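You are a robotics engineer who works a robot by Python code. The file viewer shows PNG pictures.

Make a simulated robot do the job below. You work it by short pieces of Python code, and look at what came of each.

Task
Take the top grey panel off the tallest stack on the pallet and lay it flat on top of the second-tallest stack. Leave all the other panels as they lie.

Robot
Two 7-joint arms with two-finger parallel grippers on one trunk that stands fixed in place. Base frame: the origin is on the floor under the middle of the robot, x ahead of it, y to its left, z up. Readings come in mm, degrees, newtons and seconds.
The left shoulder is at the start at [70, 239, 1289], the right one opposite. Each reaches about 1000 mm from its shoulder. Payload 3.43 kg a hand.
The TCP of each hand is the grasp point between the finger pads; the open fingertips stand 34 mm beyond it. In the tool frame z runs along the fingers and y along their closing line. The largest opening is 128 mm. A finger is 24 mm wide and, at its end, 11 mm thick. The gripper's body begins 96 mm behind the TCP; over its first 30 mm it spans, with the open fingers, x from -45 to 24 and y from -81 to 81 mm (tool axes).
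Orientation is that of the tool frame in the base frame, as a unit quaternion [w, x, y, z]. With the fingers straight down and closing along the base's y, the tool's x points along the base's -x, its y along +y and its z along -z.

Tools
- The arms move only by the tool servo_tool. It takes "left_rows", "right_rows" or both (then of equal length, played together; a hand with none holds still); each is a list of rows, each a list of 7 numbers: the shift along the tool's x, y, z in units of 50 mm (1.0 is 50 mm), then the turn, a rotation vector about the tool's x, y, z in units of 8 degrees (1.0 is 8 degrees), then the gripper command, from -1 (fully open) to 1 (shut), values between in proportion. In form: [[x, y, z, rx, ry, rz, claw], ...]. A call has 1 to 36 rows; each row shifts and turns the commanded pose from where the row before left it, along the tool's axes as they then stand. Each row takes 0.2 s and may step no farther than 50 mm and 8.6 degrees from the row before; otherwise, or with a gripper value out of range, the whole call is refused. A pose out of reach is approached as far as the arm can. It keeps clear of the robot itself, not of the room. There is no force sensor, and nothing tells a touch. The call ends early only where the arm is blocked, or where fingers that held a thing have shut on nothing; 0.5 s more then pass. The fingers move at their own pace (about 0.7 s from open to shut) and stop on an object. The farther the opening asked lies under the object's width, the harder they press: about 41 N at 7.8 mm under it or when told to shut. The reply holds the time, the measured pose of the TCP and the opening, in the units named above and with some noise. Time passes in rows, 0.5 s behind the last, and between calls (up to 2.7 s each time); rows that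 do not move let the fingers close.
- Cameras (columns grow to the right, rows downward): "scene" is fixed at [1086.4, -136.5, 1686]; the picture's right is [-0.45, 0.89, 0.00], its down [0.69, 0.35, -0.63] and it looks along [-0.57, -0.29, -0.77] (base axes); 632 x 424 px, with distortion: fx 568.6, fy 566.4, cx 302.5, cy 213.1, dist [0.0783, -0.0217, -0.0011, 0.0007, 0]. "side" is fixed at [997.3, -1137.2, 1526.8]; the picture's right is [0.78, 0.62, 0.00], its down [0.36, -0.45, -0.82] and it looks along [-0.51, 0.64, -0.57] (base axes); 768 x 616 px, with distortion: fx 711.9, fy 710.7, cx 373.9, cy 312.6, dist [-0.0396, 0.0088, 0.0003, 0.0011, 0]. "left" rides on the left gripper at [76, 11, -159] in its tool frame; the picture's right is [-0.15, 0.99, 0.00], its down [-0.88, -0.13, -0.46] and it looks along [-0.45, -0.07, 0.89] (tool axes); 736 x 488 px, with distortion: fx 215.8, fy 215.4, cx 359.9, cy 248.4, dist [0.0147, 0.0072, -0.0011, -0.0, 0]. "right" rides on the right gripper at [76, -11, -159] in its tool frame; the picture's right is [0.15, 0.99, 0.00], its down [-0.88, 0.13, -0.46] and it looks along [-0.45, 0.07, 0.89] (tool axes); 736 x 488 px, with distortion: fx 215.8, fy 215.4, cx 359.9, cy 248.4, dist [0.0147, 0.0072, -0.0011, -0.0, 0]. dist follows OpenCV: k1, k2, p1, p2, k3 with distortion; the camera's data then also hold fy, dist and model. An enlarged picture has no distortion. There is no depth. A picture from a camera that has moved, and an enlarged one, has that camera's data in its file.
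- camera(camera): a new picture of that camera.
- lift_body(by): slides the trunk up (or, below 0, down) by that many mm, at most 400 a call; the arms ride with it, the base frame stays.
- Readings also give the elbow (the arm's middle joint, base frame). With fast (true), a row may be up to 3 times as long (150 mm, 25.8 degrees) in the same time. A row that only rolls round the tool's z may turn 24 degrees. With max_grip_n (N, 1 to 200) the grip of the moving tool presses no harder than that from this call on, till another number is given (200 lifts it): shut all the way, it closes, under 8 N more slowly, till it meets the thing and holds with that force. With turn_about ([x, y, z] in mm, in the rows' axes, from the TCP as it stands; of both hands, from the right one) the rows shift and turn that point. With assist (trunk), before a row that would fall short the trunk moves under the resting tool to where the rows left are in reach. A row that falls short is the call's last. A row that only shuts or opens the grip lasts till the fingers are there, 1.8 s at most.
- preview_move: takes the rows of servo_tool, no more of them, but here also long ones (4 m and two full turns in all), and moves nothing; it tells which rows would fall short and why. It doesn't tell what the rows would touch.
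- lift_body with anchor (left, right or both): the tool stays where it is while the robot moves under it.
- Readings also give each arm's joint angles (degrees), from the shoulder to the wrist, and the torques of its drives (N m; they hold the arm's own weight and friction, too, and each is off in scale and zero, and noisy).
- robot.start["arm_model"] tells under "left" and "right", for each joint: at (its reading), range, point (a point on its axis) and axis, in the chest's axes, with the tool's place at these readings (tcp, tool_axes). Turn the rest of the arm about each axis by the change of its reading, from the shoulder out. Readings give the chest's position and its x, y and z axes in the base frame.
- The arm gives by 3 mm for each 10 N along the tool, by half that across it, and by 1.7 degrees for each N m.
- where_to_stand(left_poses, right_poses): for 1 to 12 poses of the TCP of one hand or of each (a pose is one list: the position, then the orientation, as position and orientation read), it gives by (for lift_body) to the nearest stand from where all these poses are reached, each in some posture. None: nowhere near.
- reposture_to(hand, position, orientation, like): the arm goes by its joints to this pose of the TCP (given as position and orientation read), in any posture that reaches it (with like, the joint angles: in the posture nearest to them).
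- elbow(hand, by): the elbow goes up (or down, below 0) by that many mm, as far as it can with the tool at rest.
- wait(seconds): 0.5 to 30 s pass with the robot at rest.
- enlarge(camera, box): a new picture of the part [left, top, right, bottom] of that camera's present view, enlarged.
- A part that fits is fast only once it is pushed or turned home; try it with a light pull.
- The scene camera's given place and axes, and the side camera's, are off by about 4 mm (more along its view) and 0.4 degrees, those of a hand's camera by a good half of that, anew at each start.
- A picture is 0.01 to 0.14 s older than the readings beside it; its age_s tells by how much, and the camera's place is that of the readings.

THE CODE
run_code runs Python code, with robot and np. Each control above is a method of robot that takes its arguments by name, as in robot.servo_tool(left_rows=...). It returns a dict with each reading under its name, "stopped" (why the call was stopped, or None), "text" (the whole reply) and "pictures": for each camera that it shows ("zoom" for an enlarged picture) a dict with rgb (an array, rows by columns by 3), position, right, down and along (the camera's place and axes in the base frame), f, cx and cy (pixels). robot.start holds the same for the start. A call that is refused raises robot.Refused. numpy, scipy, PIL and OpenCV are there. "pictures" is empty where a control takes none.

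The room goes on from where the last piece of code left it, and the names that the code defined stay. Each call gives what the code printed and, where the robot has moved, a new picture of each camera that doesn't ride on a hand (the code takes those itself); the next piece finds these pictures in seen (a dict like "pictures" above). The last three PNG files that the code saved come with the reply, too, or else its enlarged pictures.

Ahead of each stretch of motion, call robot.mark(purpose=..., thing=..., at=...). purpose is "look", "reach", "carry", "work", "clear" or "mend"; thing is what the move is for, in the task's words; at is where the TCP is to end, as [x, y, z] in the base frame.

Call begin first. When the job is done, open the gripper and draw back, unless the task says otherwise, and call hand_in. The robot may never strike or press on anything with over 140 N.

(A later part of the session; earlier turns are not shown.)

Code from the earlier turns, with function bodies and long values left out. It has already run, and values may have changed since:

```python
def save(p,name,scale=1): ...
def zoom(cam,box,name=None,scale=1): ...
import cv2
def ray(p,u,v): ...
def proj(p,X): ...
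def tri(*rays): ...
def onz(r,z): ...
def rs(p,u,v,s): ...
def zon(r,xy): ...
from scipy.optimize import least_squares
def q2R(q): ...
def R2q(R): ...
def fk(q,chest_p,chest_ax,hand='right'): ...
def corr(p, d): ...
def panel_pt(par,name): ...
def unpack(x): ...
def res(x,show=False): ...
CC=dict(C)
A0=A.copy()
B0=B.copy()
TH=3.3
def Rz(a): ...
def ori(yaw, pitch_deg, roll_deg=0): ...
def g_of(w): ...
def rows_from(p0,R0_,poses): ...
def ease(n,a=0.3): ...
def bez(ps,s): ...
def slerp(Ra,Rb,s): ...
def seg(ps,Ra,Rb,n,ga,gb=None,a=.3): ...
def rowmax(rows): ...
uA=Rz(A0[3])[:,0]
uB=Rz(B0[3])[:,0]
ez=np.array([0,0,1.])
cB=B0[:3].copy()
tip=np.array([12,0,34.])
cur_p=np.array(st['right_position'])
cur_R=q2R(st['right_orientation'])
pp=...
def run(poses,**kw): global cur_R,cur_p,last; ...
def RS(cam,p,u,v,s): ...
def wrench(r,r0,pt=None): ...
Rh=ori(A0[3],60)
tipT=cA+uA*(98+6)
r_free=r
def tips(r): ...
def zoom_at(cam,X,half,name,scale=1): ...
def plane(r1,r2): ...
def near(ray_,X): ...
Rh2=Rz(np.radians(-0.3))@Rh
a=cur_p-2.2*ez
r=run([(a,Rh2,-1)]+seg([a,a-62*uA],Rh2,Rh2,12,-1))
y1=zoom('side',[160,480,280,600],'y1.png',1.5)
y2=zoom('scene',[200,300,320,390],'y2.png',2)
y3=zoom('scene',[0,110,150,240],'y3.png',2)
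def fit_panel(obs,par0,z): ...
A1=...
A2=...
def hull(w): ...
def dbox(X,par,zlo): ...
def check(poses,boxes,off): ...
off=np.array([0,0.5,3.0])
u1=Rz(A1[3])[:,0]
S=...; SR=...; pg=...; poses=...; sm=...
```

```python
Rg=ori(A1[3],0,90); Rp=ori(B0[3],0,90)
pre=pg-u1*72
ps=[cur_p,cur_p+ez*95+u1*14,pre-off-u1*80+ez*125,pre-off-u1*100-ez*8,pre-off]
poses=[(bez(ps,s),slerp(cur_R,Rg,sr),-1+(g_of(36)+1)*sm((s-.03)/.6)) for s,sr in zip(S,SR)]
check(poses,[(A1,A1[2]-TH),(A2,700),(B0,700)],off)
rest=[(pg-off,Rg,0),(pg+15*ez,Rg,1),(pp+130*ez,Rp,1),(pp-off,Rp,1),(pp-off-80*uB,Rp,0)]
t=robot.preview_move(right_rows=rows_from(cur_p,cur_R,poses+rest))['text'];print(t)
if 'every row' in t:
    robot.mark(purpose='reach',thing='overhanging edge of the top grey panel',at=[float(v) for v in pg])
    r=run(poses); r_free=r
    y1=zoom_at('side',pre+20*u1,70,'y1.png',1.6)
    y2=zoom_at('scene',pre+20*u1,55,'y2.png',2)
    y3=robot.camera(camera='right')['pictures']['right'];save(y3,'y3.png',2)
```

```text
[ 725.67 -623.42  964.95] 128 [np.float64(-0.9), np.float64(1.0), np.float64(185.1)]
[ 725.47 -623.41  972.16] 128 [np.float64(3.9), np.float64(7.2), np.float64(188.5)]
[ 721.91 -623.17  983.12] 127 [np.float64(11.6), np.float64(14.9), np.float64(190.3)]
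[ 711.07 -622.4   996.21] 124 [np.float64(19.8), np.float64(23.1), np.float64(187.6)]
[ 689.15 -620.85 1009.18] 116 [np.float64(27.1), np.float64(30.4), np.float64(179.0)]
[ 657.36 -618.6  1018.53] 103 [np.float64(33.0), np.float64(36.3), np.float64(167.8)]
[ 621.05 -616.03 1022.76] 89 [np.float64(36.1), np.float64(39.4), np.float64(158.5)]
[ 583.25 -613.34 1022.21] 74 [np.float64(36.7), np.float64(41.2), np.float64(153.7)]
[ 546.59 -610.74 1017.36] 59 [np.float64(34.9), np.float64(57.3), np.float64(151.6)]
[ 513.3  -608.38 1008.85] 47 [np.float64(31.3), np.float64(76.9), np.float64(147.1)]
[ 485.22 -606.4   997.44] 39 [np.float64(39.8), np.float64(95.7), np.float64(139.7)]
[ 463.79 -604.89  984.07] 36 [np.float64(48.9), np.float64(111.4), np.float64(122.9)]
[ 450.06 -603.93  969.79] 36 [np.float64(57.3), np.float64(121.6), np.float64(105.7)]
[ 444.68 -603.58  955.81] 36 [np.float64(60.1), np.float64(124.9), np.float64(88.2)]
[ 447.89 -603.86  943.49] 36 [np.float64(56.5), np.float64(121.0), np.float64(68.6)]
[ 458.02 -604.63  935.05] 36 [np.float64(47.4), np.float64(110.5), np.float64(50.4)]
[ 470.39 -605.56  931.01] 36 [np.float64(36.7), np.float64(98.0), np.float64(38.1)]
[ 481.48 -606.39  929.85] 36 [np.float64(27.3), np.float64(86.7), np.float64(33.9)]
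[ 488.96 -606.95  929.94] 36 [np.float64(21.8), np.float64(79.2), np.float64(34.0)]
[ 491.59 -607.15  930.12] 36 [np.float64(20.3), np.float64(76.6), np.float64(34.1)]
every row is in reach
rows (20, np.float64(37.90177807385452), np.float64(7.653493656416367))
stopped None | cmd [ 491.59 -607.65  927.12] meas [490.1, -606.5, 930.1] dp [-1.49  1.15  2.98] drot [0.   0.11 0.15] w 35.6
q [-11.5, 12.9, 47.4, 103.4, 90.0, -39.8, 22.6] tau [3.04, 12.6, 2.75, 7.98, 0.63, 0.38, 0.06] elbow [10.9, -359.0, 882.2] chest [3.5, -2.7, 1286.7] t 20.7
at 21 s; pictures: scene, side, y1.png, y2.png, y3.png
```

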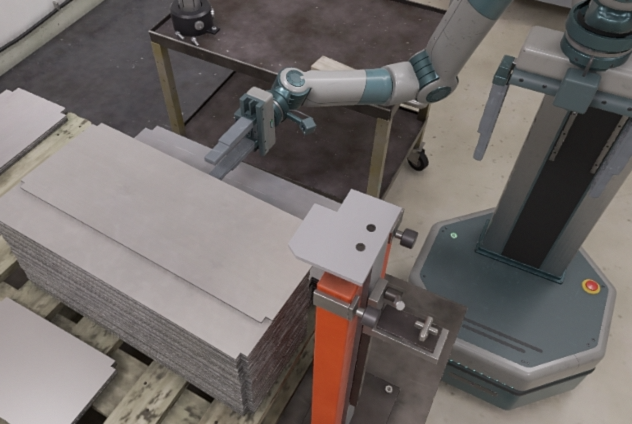

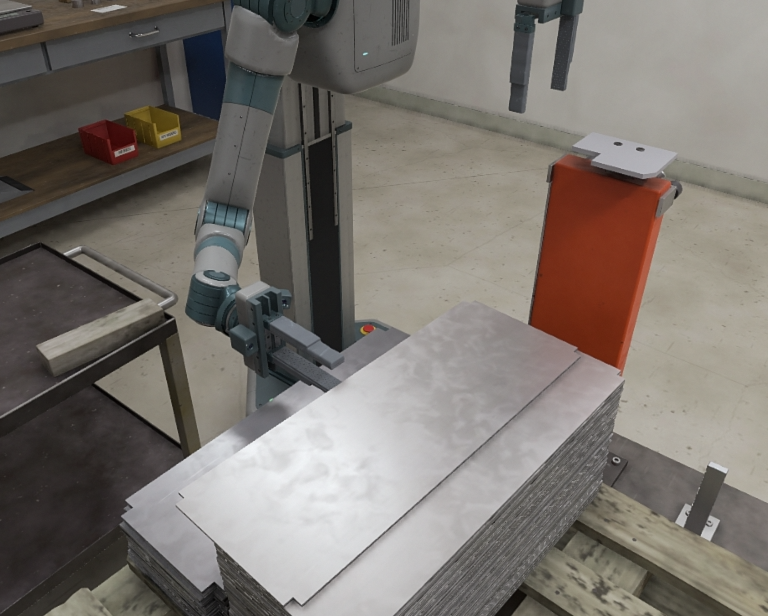

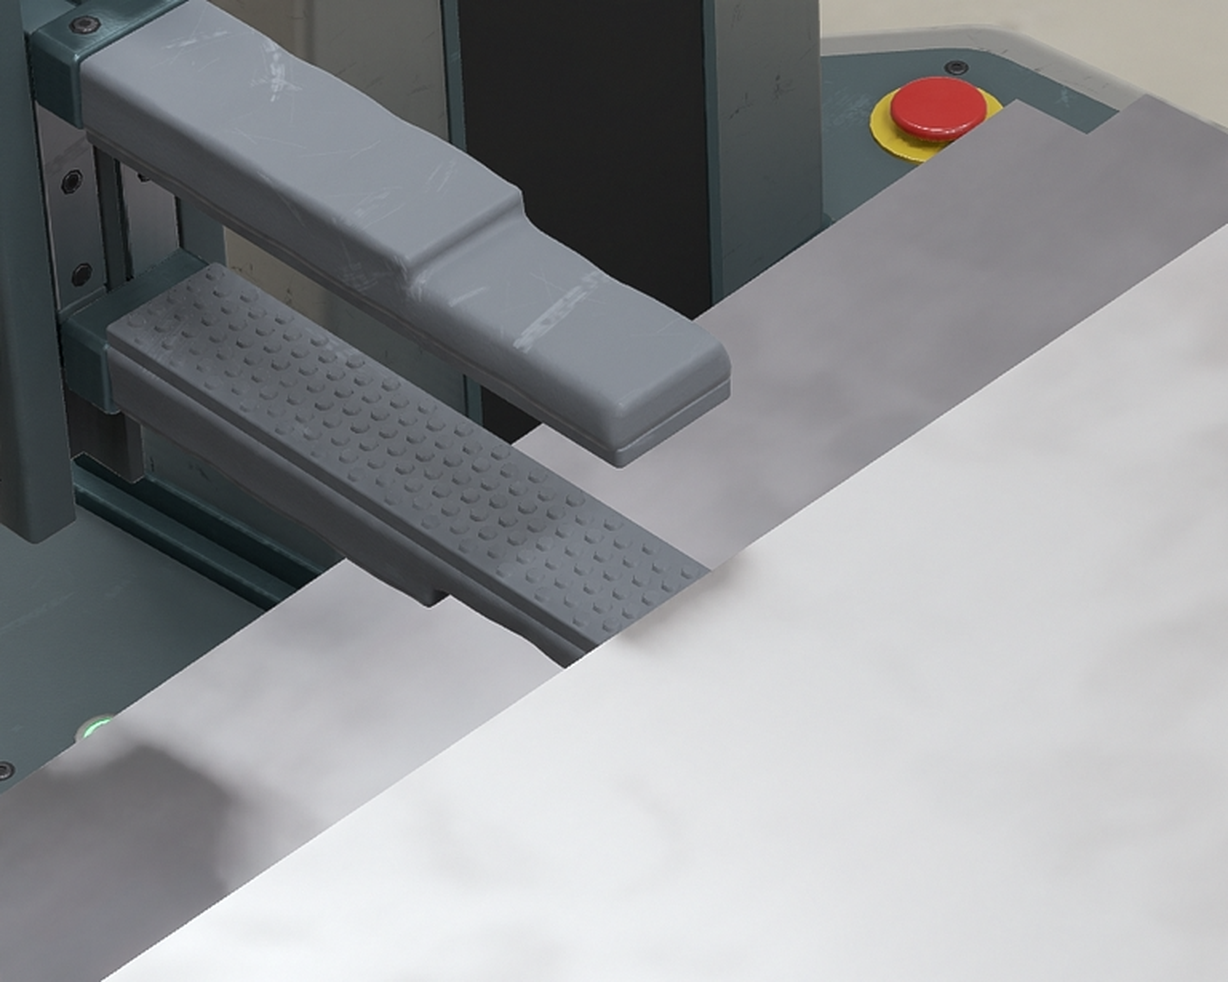

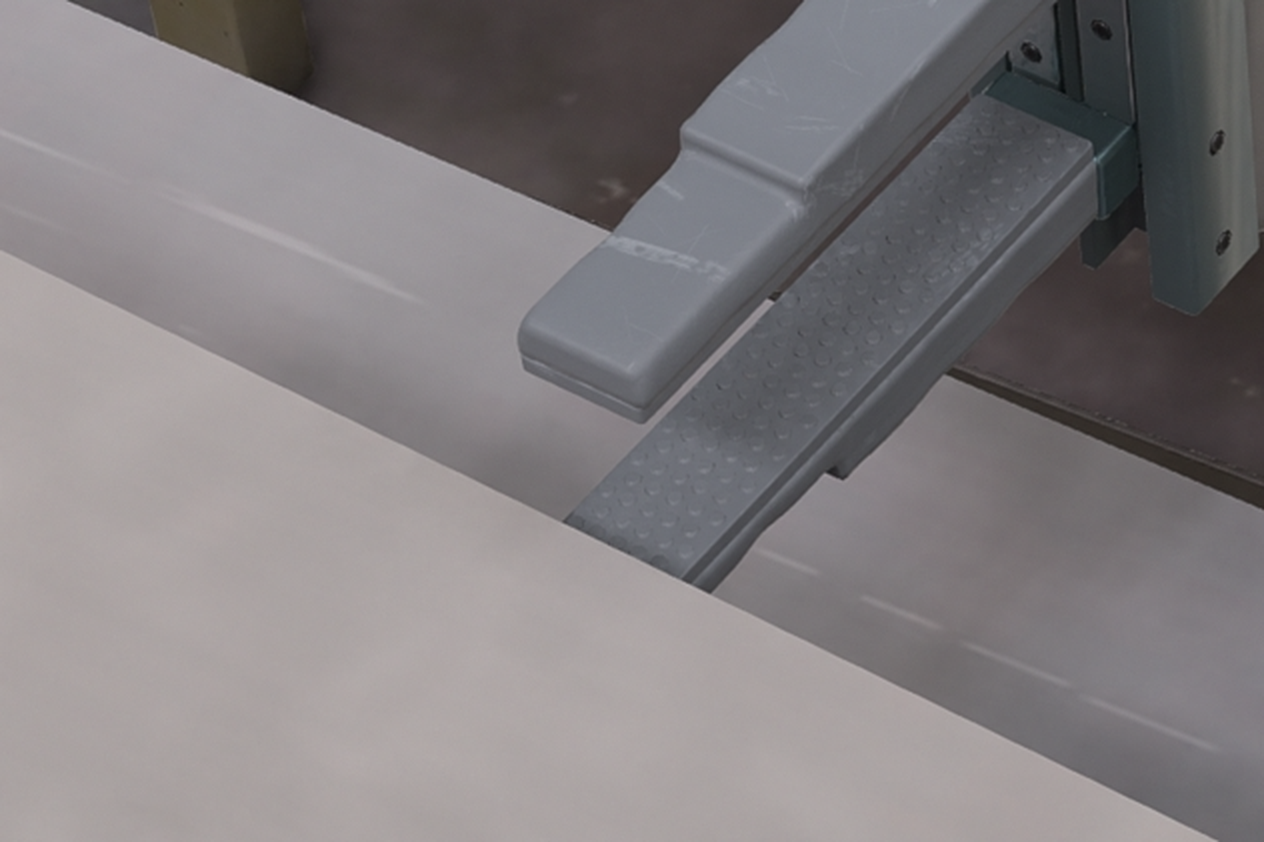

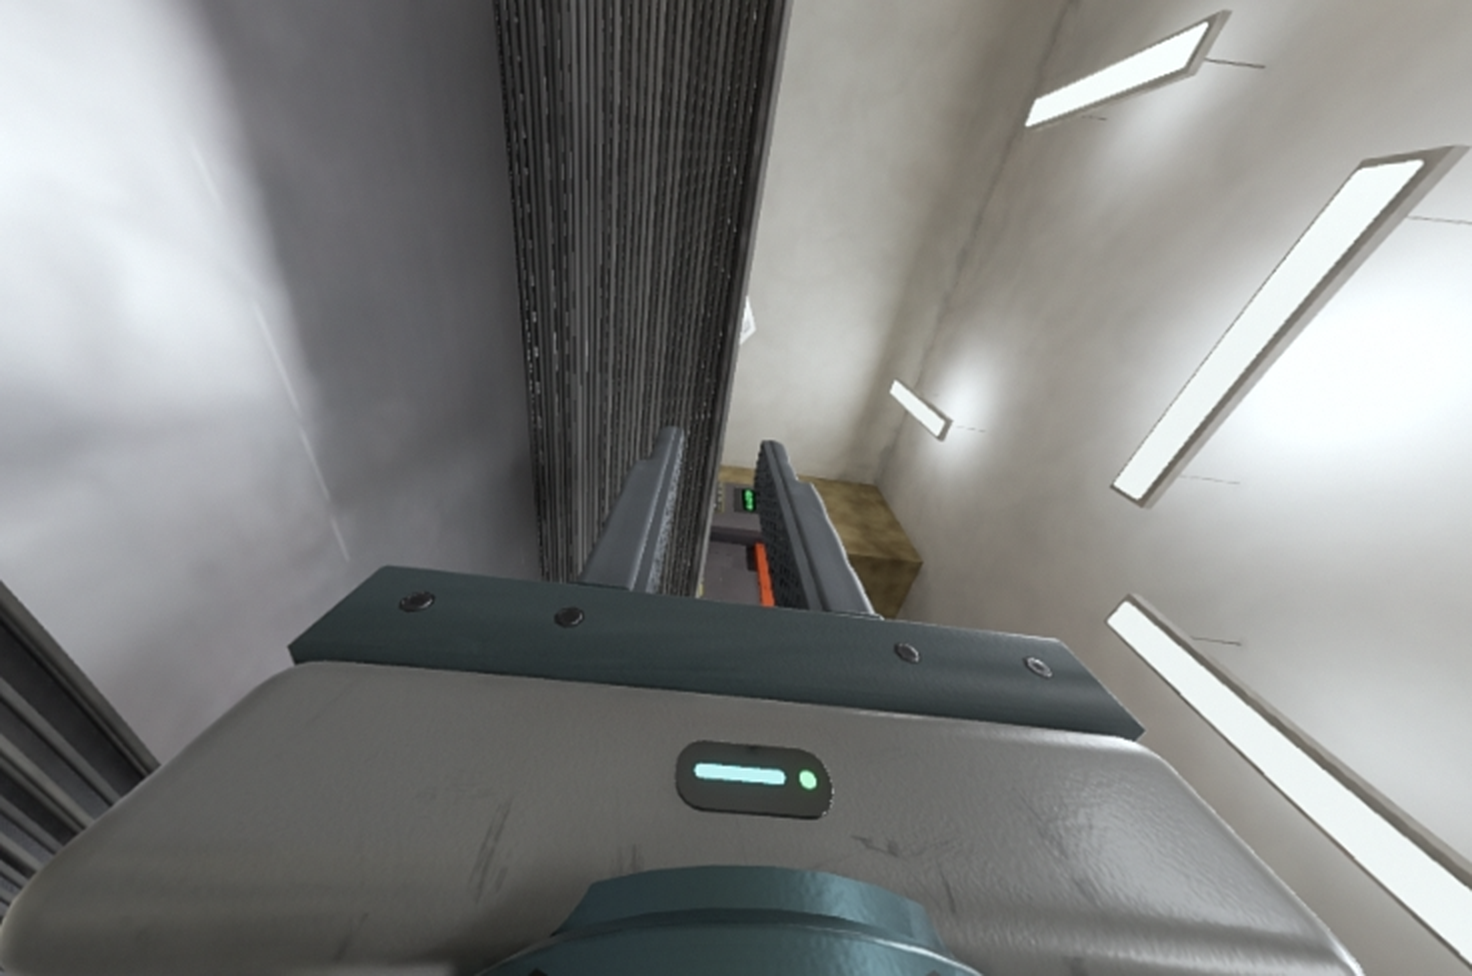

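```python
Rm=q2R(r['right_orientation']);pm=np.array(r['right_position']);w=r['right_width']/2+.7
a0=tri(RS('scene',y2,523,369,2),RS('side',y1,620,468,1.6)); a1=tri(RS('scene',y2,642,424,2),RS('side',y1,731,394,1.6))
print(a0,pm+Rm@[-12,w,34]);print(a1,pm+Rm@[12,w,34])
pv=(a0[0]+a1[0])/2-Rm@[0,w,34]; print('vision TCP',pv,pv-pm)
print('B corners',onz(RS('side',y1,1016,99,1.6),B0[2]),panel_pt(B0,'nl_long'),onz(RS('side',y1,1143,94,1.6),B0[2]),panel_pt(B0,'nl_end'))
for uv in[(104,980),(1226,228)]: print((onz(RS('side',y1,*uv,1.6),A1[2])-A1[:3])@u1)
y4=zoom('right',[320,170,410,270],'y4.png',2)
im=cv2.imread('y4.png')
for dz in(0,-TH):
    pts=[A1[:3]-u1*98+Rz(A1[3])[:,1]*t+dz*ez for t in np.linspace(-80,80,17)]
    for u,v in proj(corr(y4,CC['right']),pts)*2+.5: cv2.circle(im,(int(u),int(v)),3,(0,0,255),-1)
for u,v in proj(corr(y4,CC['right']),[pm+Rm@[12,w,34],pm+Rm@[12,-w,34]])*2+.5: cv2.circle(im,(int(u),int(v)),3,(0,255,0),-1)
cv2.imwrite('y4.png',im)
```

```text
(array([ 522.39, -619.93,  948.3 ]), [0.17329802997703384, 0.1732980299771127]) [ 523.18 -620.92  948.53]
(array([ 524.04, -596.88,  948.51]), [0.14867940773119667, 0.14867940773129454]) [ 524.91 -596.98  948.53]
vision TCP [ 489.26 -605.96  929.97] [-0.84  0.54 -0.13]
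B corners [ 397.69 -367.86  814.99] [ 397.74 -368.19  814.99] [ 416.06 -351.09  814.99] [ 416.23 -351.12  814.99]
-100.75592696965992
-99.52523375909885
at 21 s; pictures: y4.png
```

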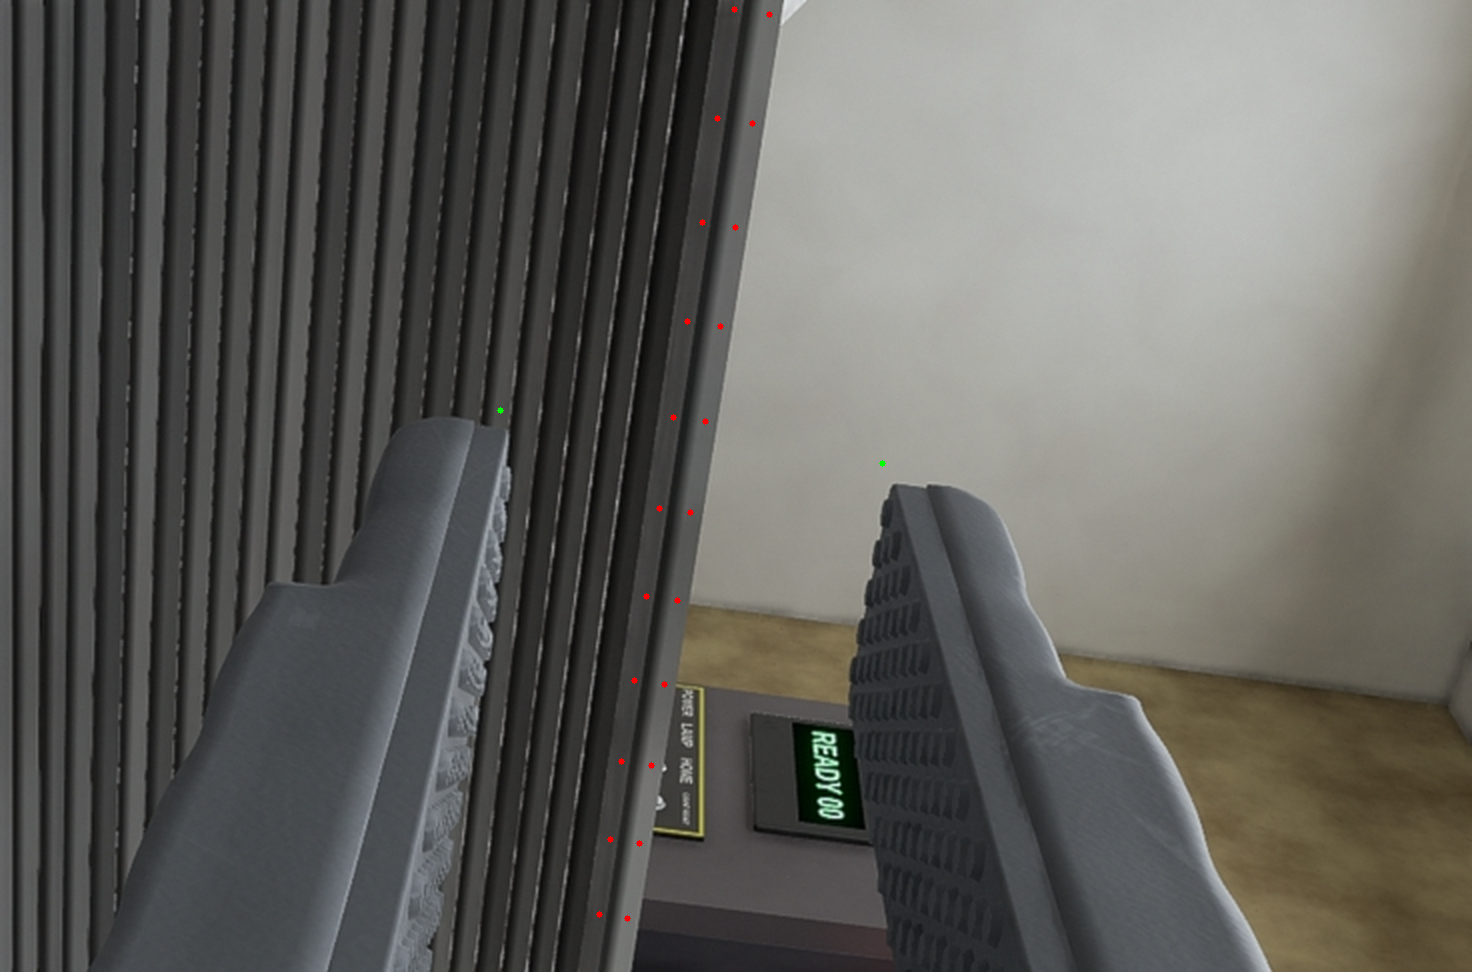

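```python
tg=cur_p+73*u1+np.array([0,-0.5,0.3])
robot.mark(purpose='reach',thing='overhanging edge of the top grey panel',at=[float(v) for v in pm+73*u1])
r=run(seg([cur_p,tg],Rg,Rg,7,g_of(36),g_of(22))+[(tg,Rg,g_of(22)),(tg,Rg,1.0)])
r_grip=r
print(wrench(r,r_free))
y1=zoom('side',[160,480,330,616],'y1.png',1.5)
y2=zoom('scene',[200,300,320,390],'y2.png',2)
y4=zoom('right',[300,130,430,300],'y4.png',2)
```

```text
rows (9, np.float64(14.89157749451842), np.float64(1.6758155624028864e-14))
stopped None | cmd [ 564.39 -613.6   927.42] meas [561.0, -611.8, 929.8] dp [-3.39  1.8   2.38] drot [ 0.11 -0.12  0.04] w 4.0
q [-2.9, 15.1, 43.0, 96.3, 85.2, -38.3, 22.8] tau [6.26, 13.37, 1.03, 8.49, 0.71, 0.55, 0.02] elbow [70.9, -372.3, 879.3] chest [3.7, -2.7, 1287.0] t 23.1
(array([ 8.47, -0.97,  0.87]), array([ 3.22,  0.77, -1.72,  0.51,  0.08,  0.17, -0.04]))
at 23 s; pictures: scene, side, y1.png, y2.png, y4.png
```

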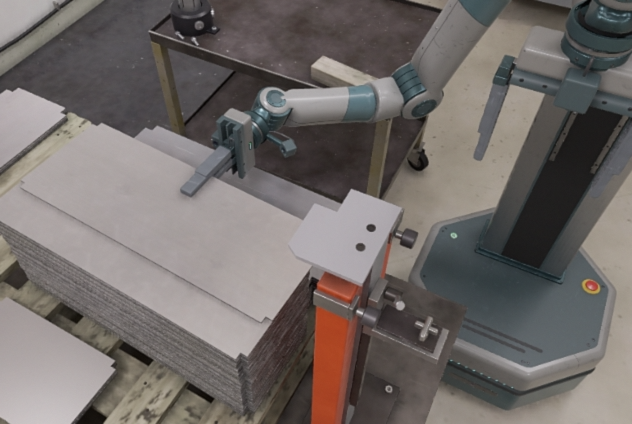

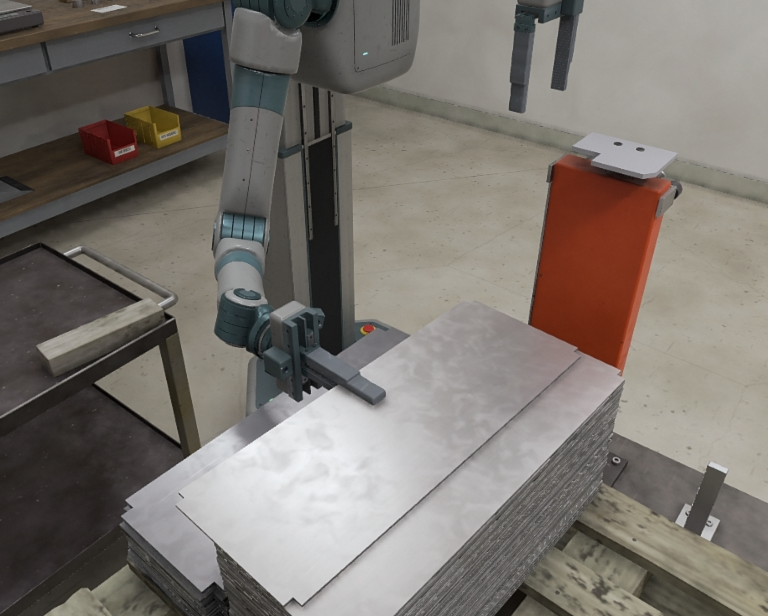

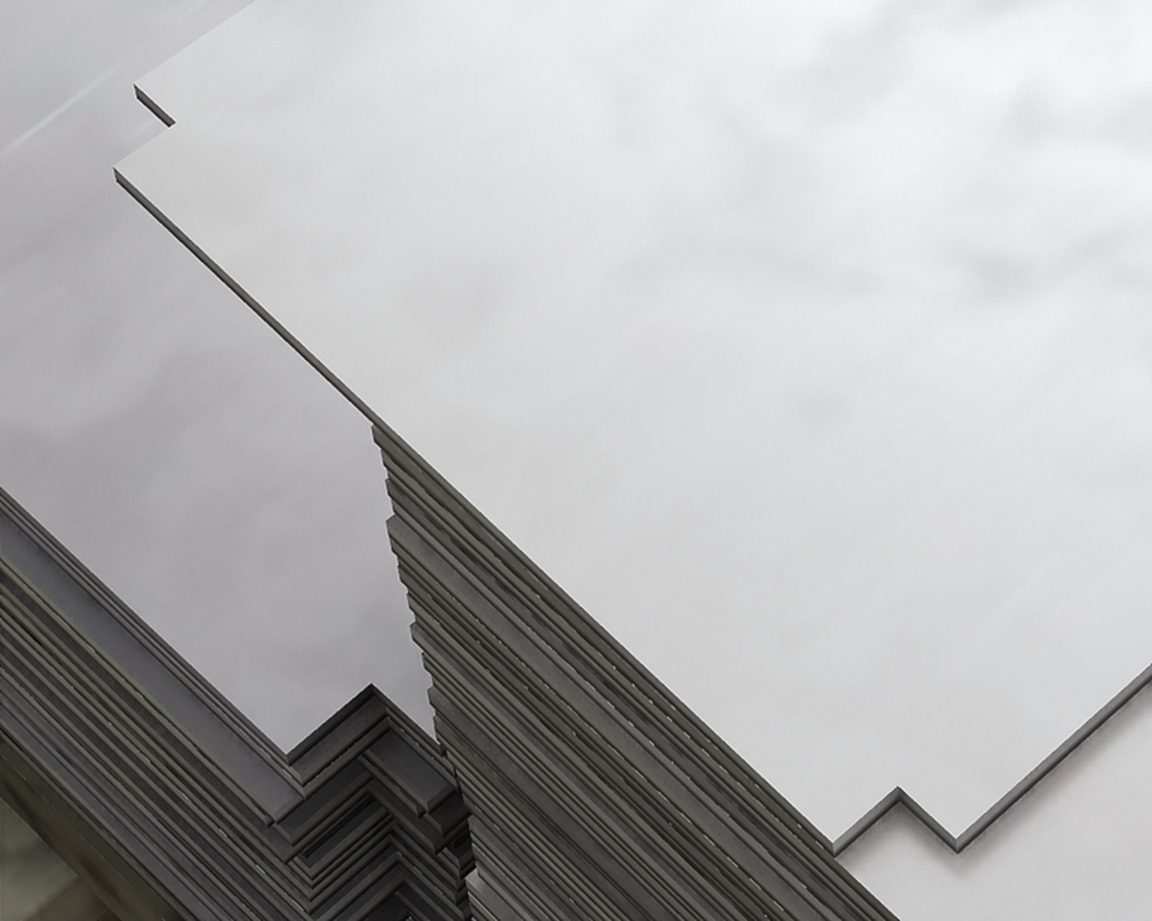

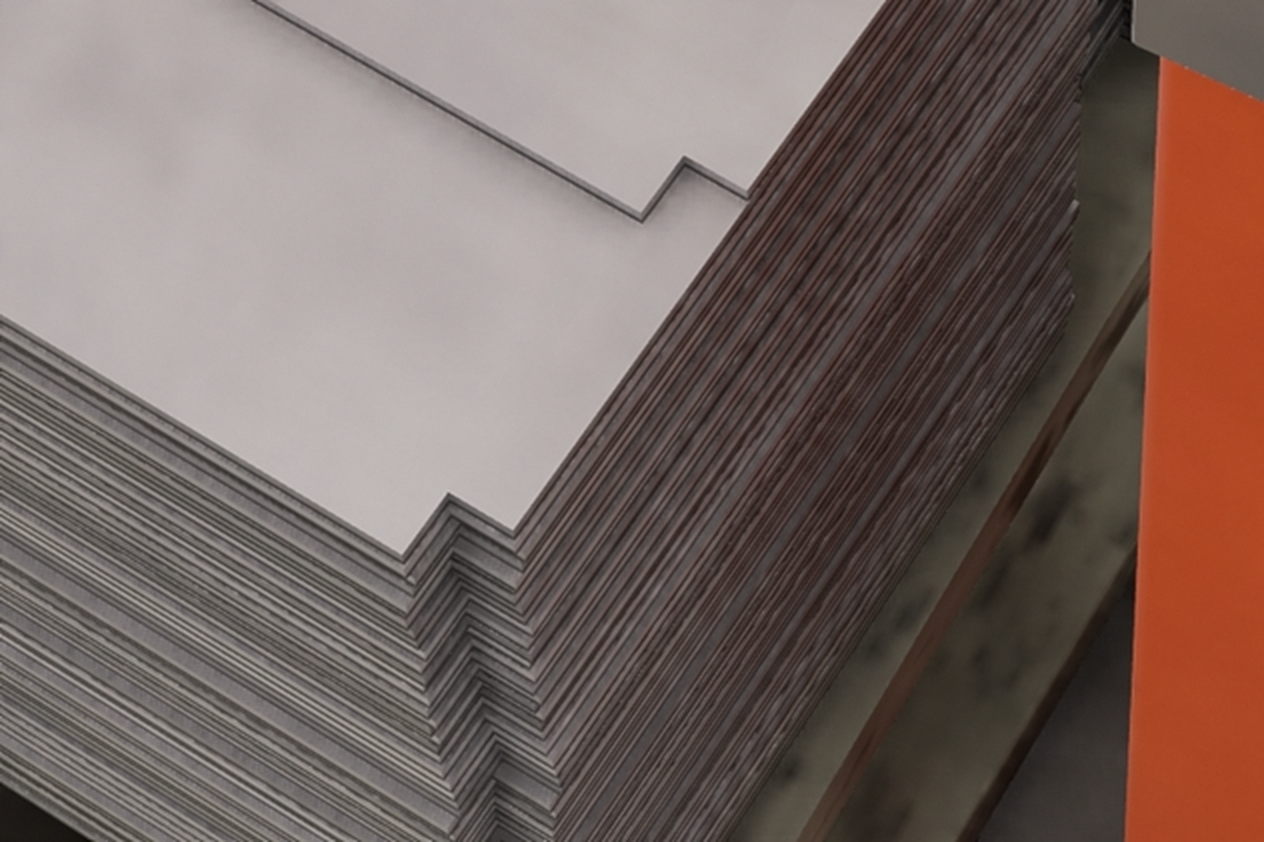

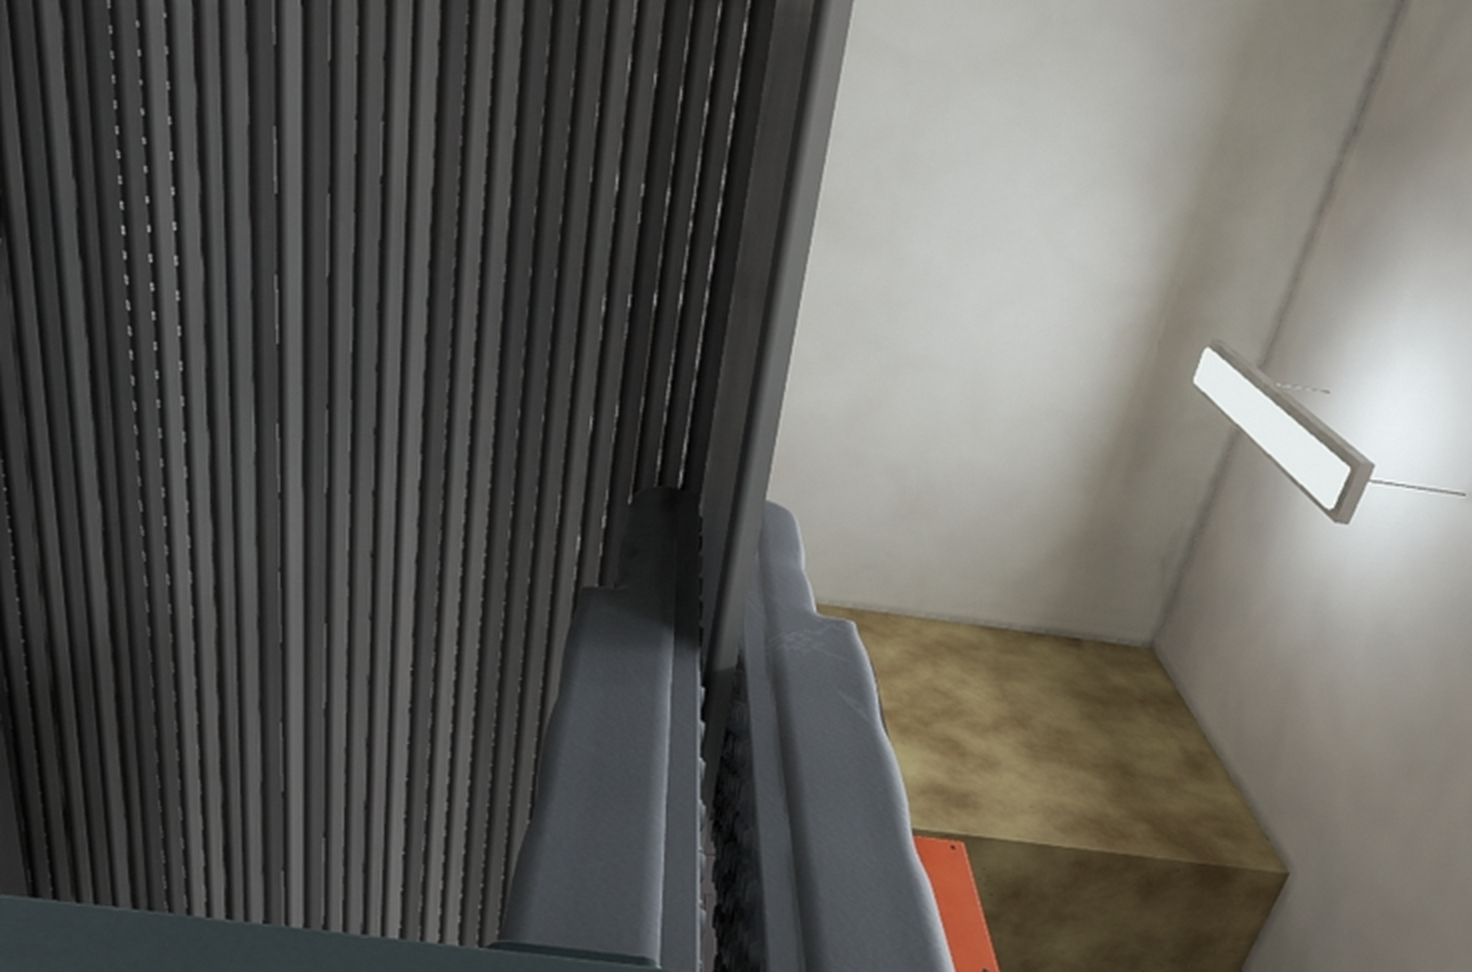

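```python
A1b=fit_panel([('nr_long',RS('side',y1,134,84,1.5)),('nr_end',RS('side',y1,114,168,1.5)),('fr_long',RS('side',y1,957,838,1.5)),('fl_long',RS('scene',y2,641,215,2)),('fl_in',RS('scene',y2,684,155,2))],A0,A0[2])
robot.mark(purpose='carry',thing='top grey panel to the second-tallest stack',at=[346,-613,817])
tg=cur_p+28*ez-14*u1
r=run(seg([cur_p,cur_p+18*ez-3*u1,tg],Rg,Rg,6,1.0))
print(wrench(r,r_grip,np.array([0,0,72.])))
y1=zoom('side',[150,460,330,616],'y1.png',1.5)
y2=zoom('scene',[200,290,320,380],'y2.png',2)
y3=robot.camera(camera='right')['pictures']['right'];save(y3,'y3.png',2)
```

```text
fit [ 632.9  -618.25  931.77] -4.41 res 0.41
rows (6, np.float64(7.638782790768234), np.float64(0.0))
stopped None | cmd [ 550.43 -612.55  955.42] meas [548.3, -614.4, 956.5] dp [-2.13 -1.85  1.08] drot [ 0.06  0.06 -0.02] w 4.0
q [-5.0, 16.2, 43.6, 101.6, 81.2, -38.5, 30.5] tau [12.18, 16.86, 4.04, 14.04, 2.36, 2.35, 0.09] elbow [59.6, -382.5, 881.2] chest [5.4, -2.9, 1288.4] t 25.3
(array([-1.95, -0.59, 10.47]), array([5.92, 3.49, 3.01, 5.55, 1.65, 1.8 , 0.07]))
at 25 s; pictures: scene, side, y1.png, y2.png, y3.png
```

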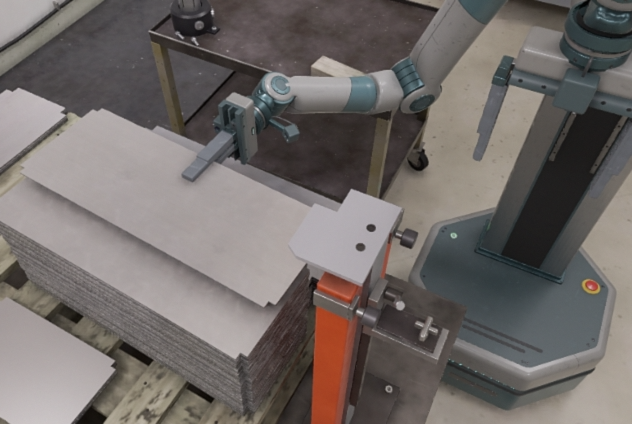

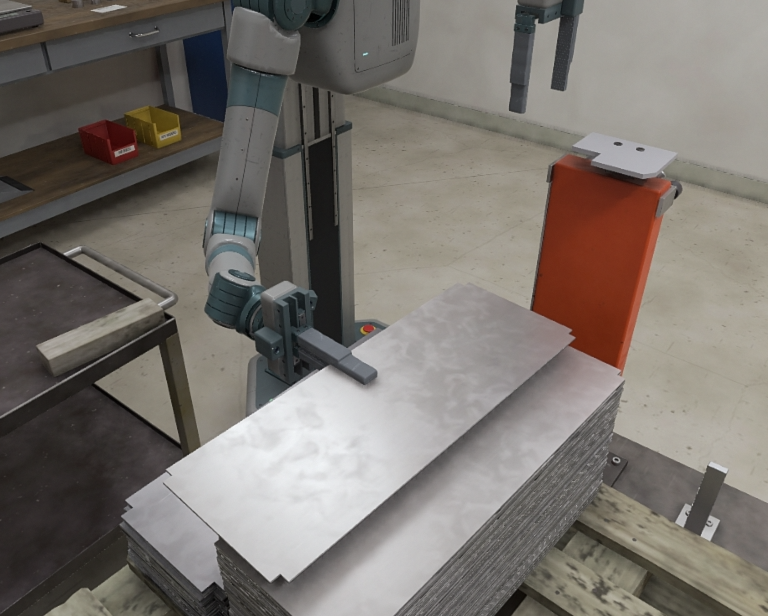

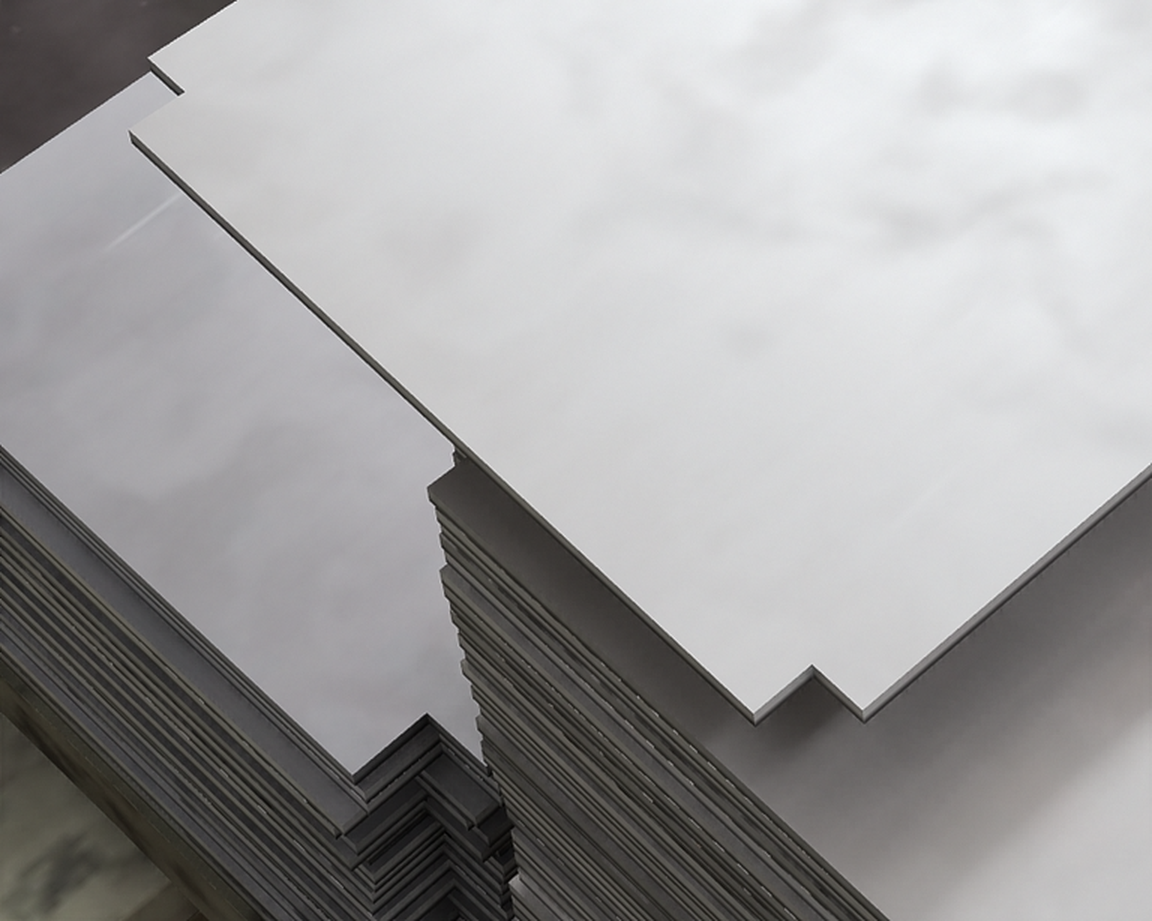

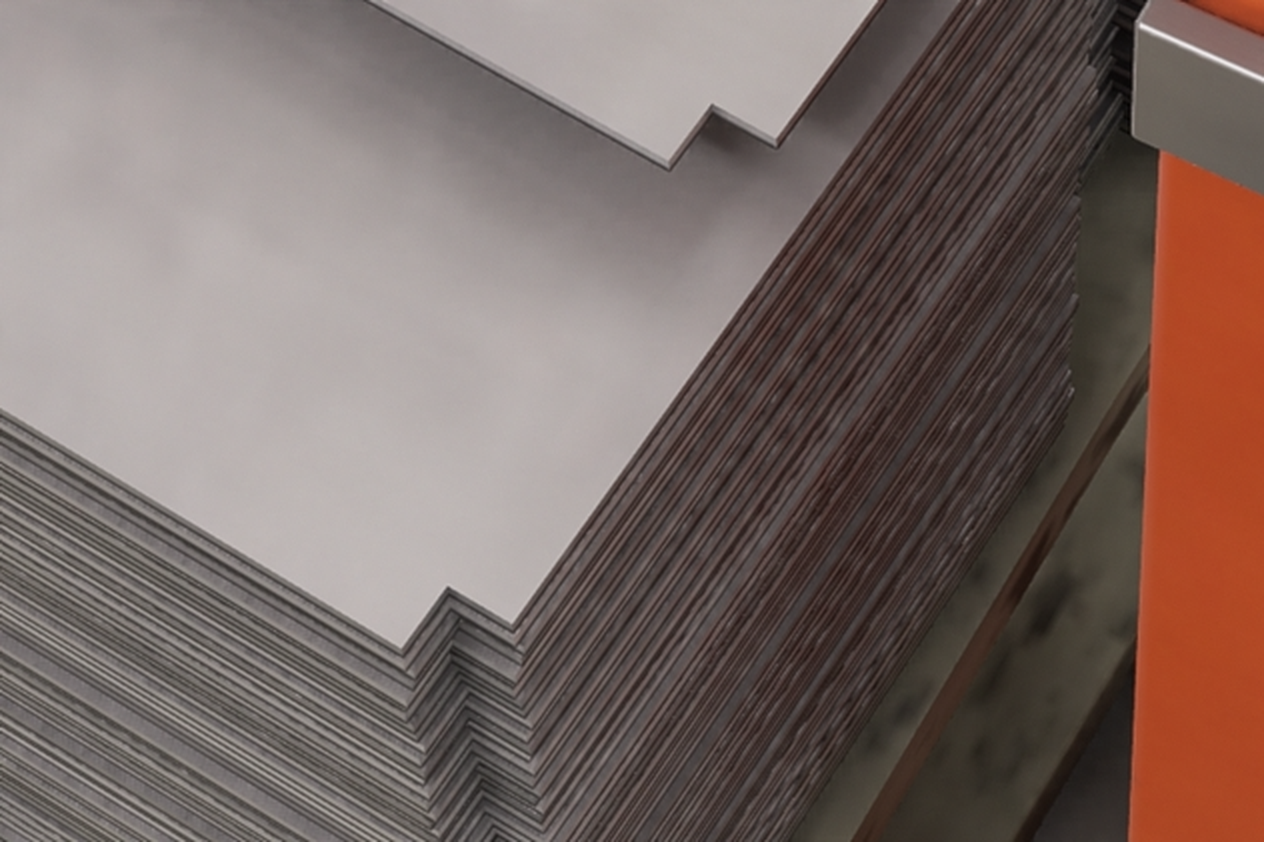

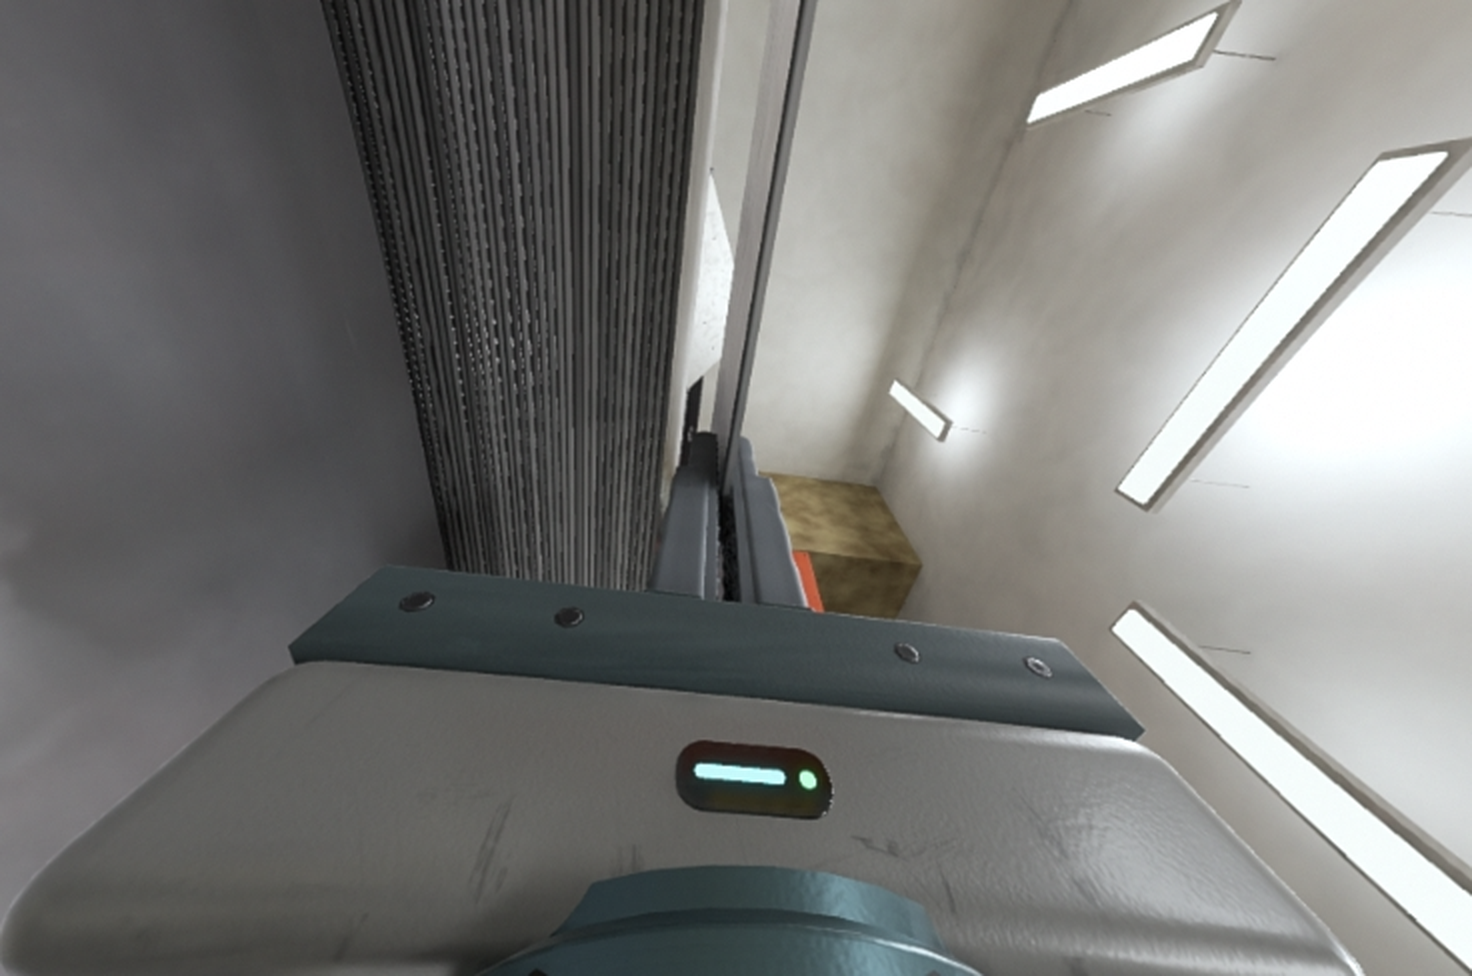

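```python
off=np.array([-1.0,-0.5,1.5])
Rp=ori(B0[3]+np.radians(.15),0,90)
pp=cB-uB*140.2+ez*1.7+np.array([0,1.0,0])
tg=pp+6*ez-off
k=tg.copy();k[2]=975
poses=seg([cur_p,k+uB*60,k-uB*6,k-20*ez-uB*3,tg],Rg,Rp,17,1.0)
pan=np.array([[x,y,z] for x in np.linspace(-265,265,21) for y in(-2,) for z in np.linspace(-26,171,15)])
for p,R,g in poses:
    X=pan@R.T+p+off; H=hull(4)@R.T+p+off
    print(p+off,[round(float(dbox(Y,b,700)),1) for Y in(X,H) for b in(A2,B0)])
t=robot.preview_move(right_rows=rows_from(cur_p,cur_R,poses))['text'];print(t)
mn=min(dbox(pan@R.T+p+off,A2,700) for p,R,g in poses)
if 'every row' in t and mn>15:
    robot.mark(purpose='carry',thing='top grey panel to the second-tallest stack',at=[float(v) for v in pp])
    r=run(poses); r_hov=r
    y1=zoom('side',[70,440,250,600],'y1.png',1.5)
    y2=zoom('scene',[130,90,310,220],'y2.png',2)
    y3=zoom('right',[300,130,430,300],'y3.png',2)
```

```text
[ 544.73 -613.08  957.56] [27.1, 140.6, 28.2, 61.6]
[ 531.01 -613.17  959.37] [28.9, 142.4, 41.0, 63.4]
[ 509.4  -613.25  962.08] [31.6, 145.1, 61.9, 66.1]
[ 481.74 -613.28  965.17] [34.7, 148.2, 89.2, 69.2]
[ 450.51 -613.19  967.88] [37.4, 150.9, 120.0, 79.0]
[ 420.81 -612.98  969.05] [39.4, 152.1, 149.3, 96.1]
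[ 396.82 -612.7   967.86] [48.7, 150.9, 172.7, 112.5]
[ 378.13 -612.41  963.88] [59.4, 146.9, 190.6, 125.3]
[ 364.27 -612.15  956.53] [67.5, 139.5, 203.6, 124.8]
[ 354.68 -611.93  945.15] [72.6, 128.2, 212.6, 116.0]
[ 348.74 -611.78  928.96] [76.3, 112.0, 218.5, 101.1]
[ 345.75 -611.69  907.06] [78.4, 90.1, 221.5, 79.5]
[ 344.95 -611.67  882.2 ] [78.5, 65.2, 222.2, 54.9]
[ 345.14 -611.68  858.77] [77.7, 41.8, 222.0, 32.0]
[ 345.53 -611.7   839.6 ] [76.9, 22.6, 221.6, 14.3]
[ 345.82 -611.71  827.06] [76.3, 10.1, 221.3, 8.1]
[ 345.92 -611.71  822.69] [76.1, 5.7, 221.2, 8.0]
every row is in reach
rows (17, np.float64(31.342588618710217), np.float64(0.17951799928093368))
stopped None | cmd [ 346.92 -611.21  821.19] meas [344.1, -609.8, 823.4] dp [-2.82  1.41  2.21] drot [-0.23 -0.11 -0.26] w 4.0
q [-18.8, 5.0, 60.2, 90.9, 111.8, -57.6, -5.5] tau [1.03, 12.99, 5.33, 13.33, 3.76, -0.43, 0.04] elbow [-50.7, -305.9, 882.7] chest [2.6, -3.0, 1289.0] t 30.5
at 31 s; pictures: scene, side, y1.png, y2.png, y3.png
```

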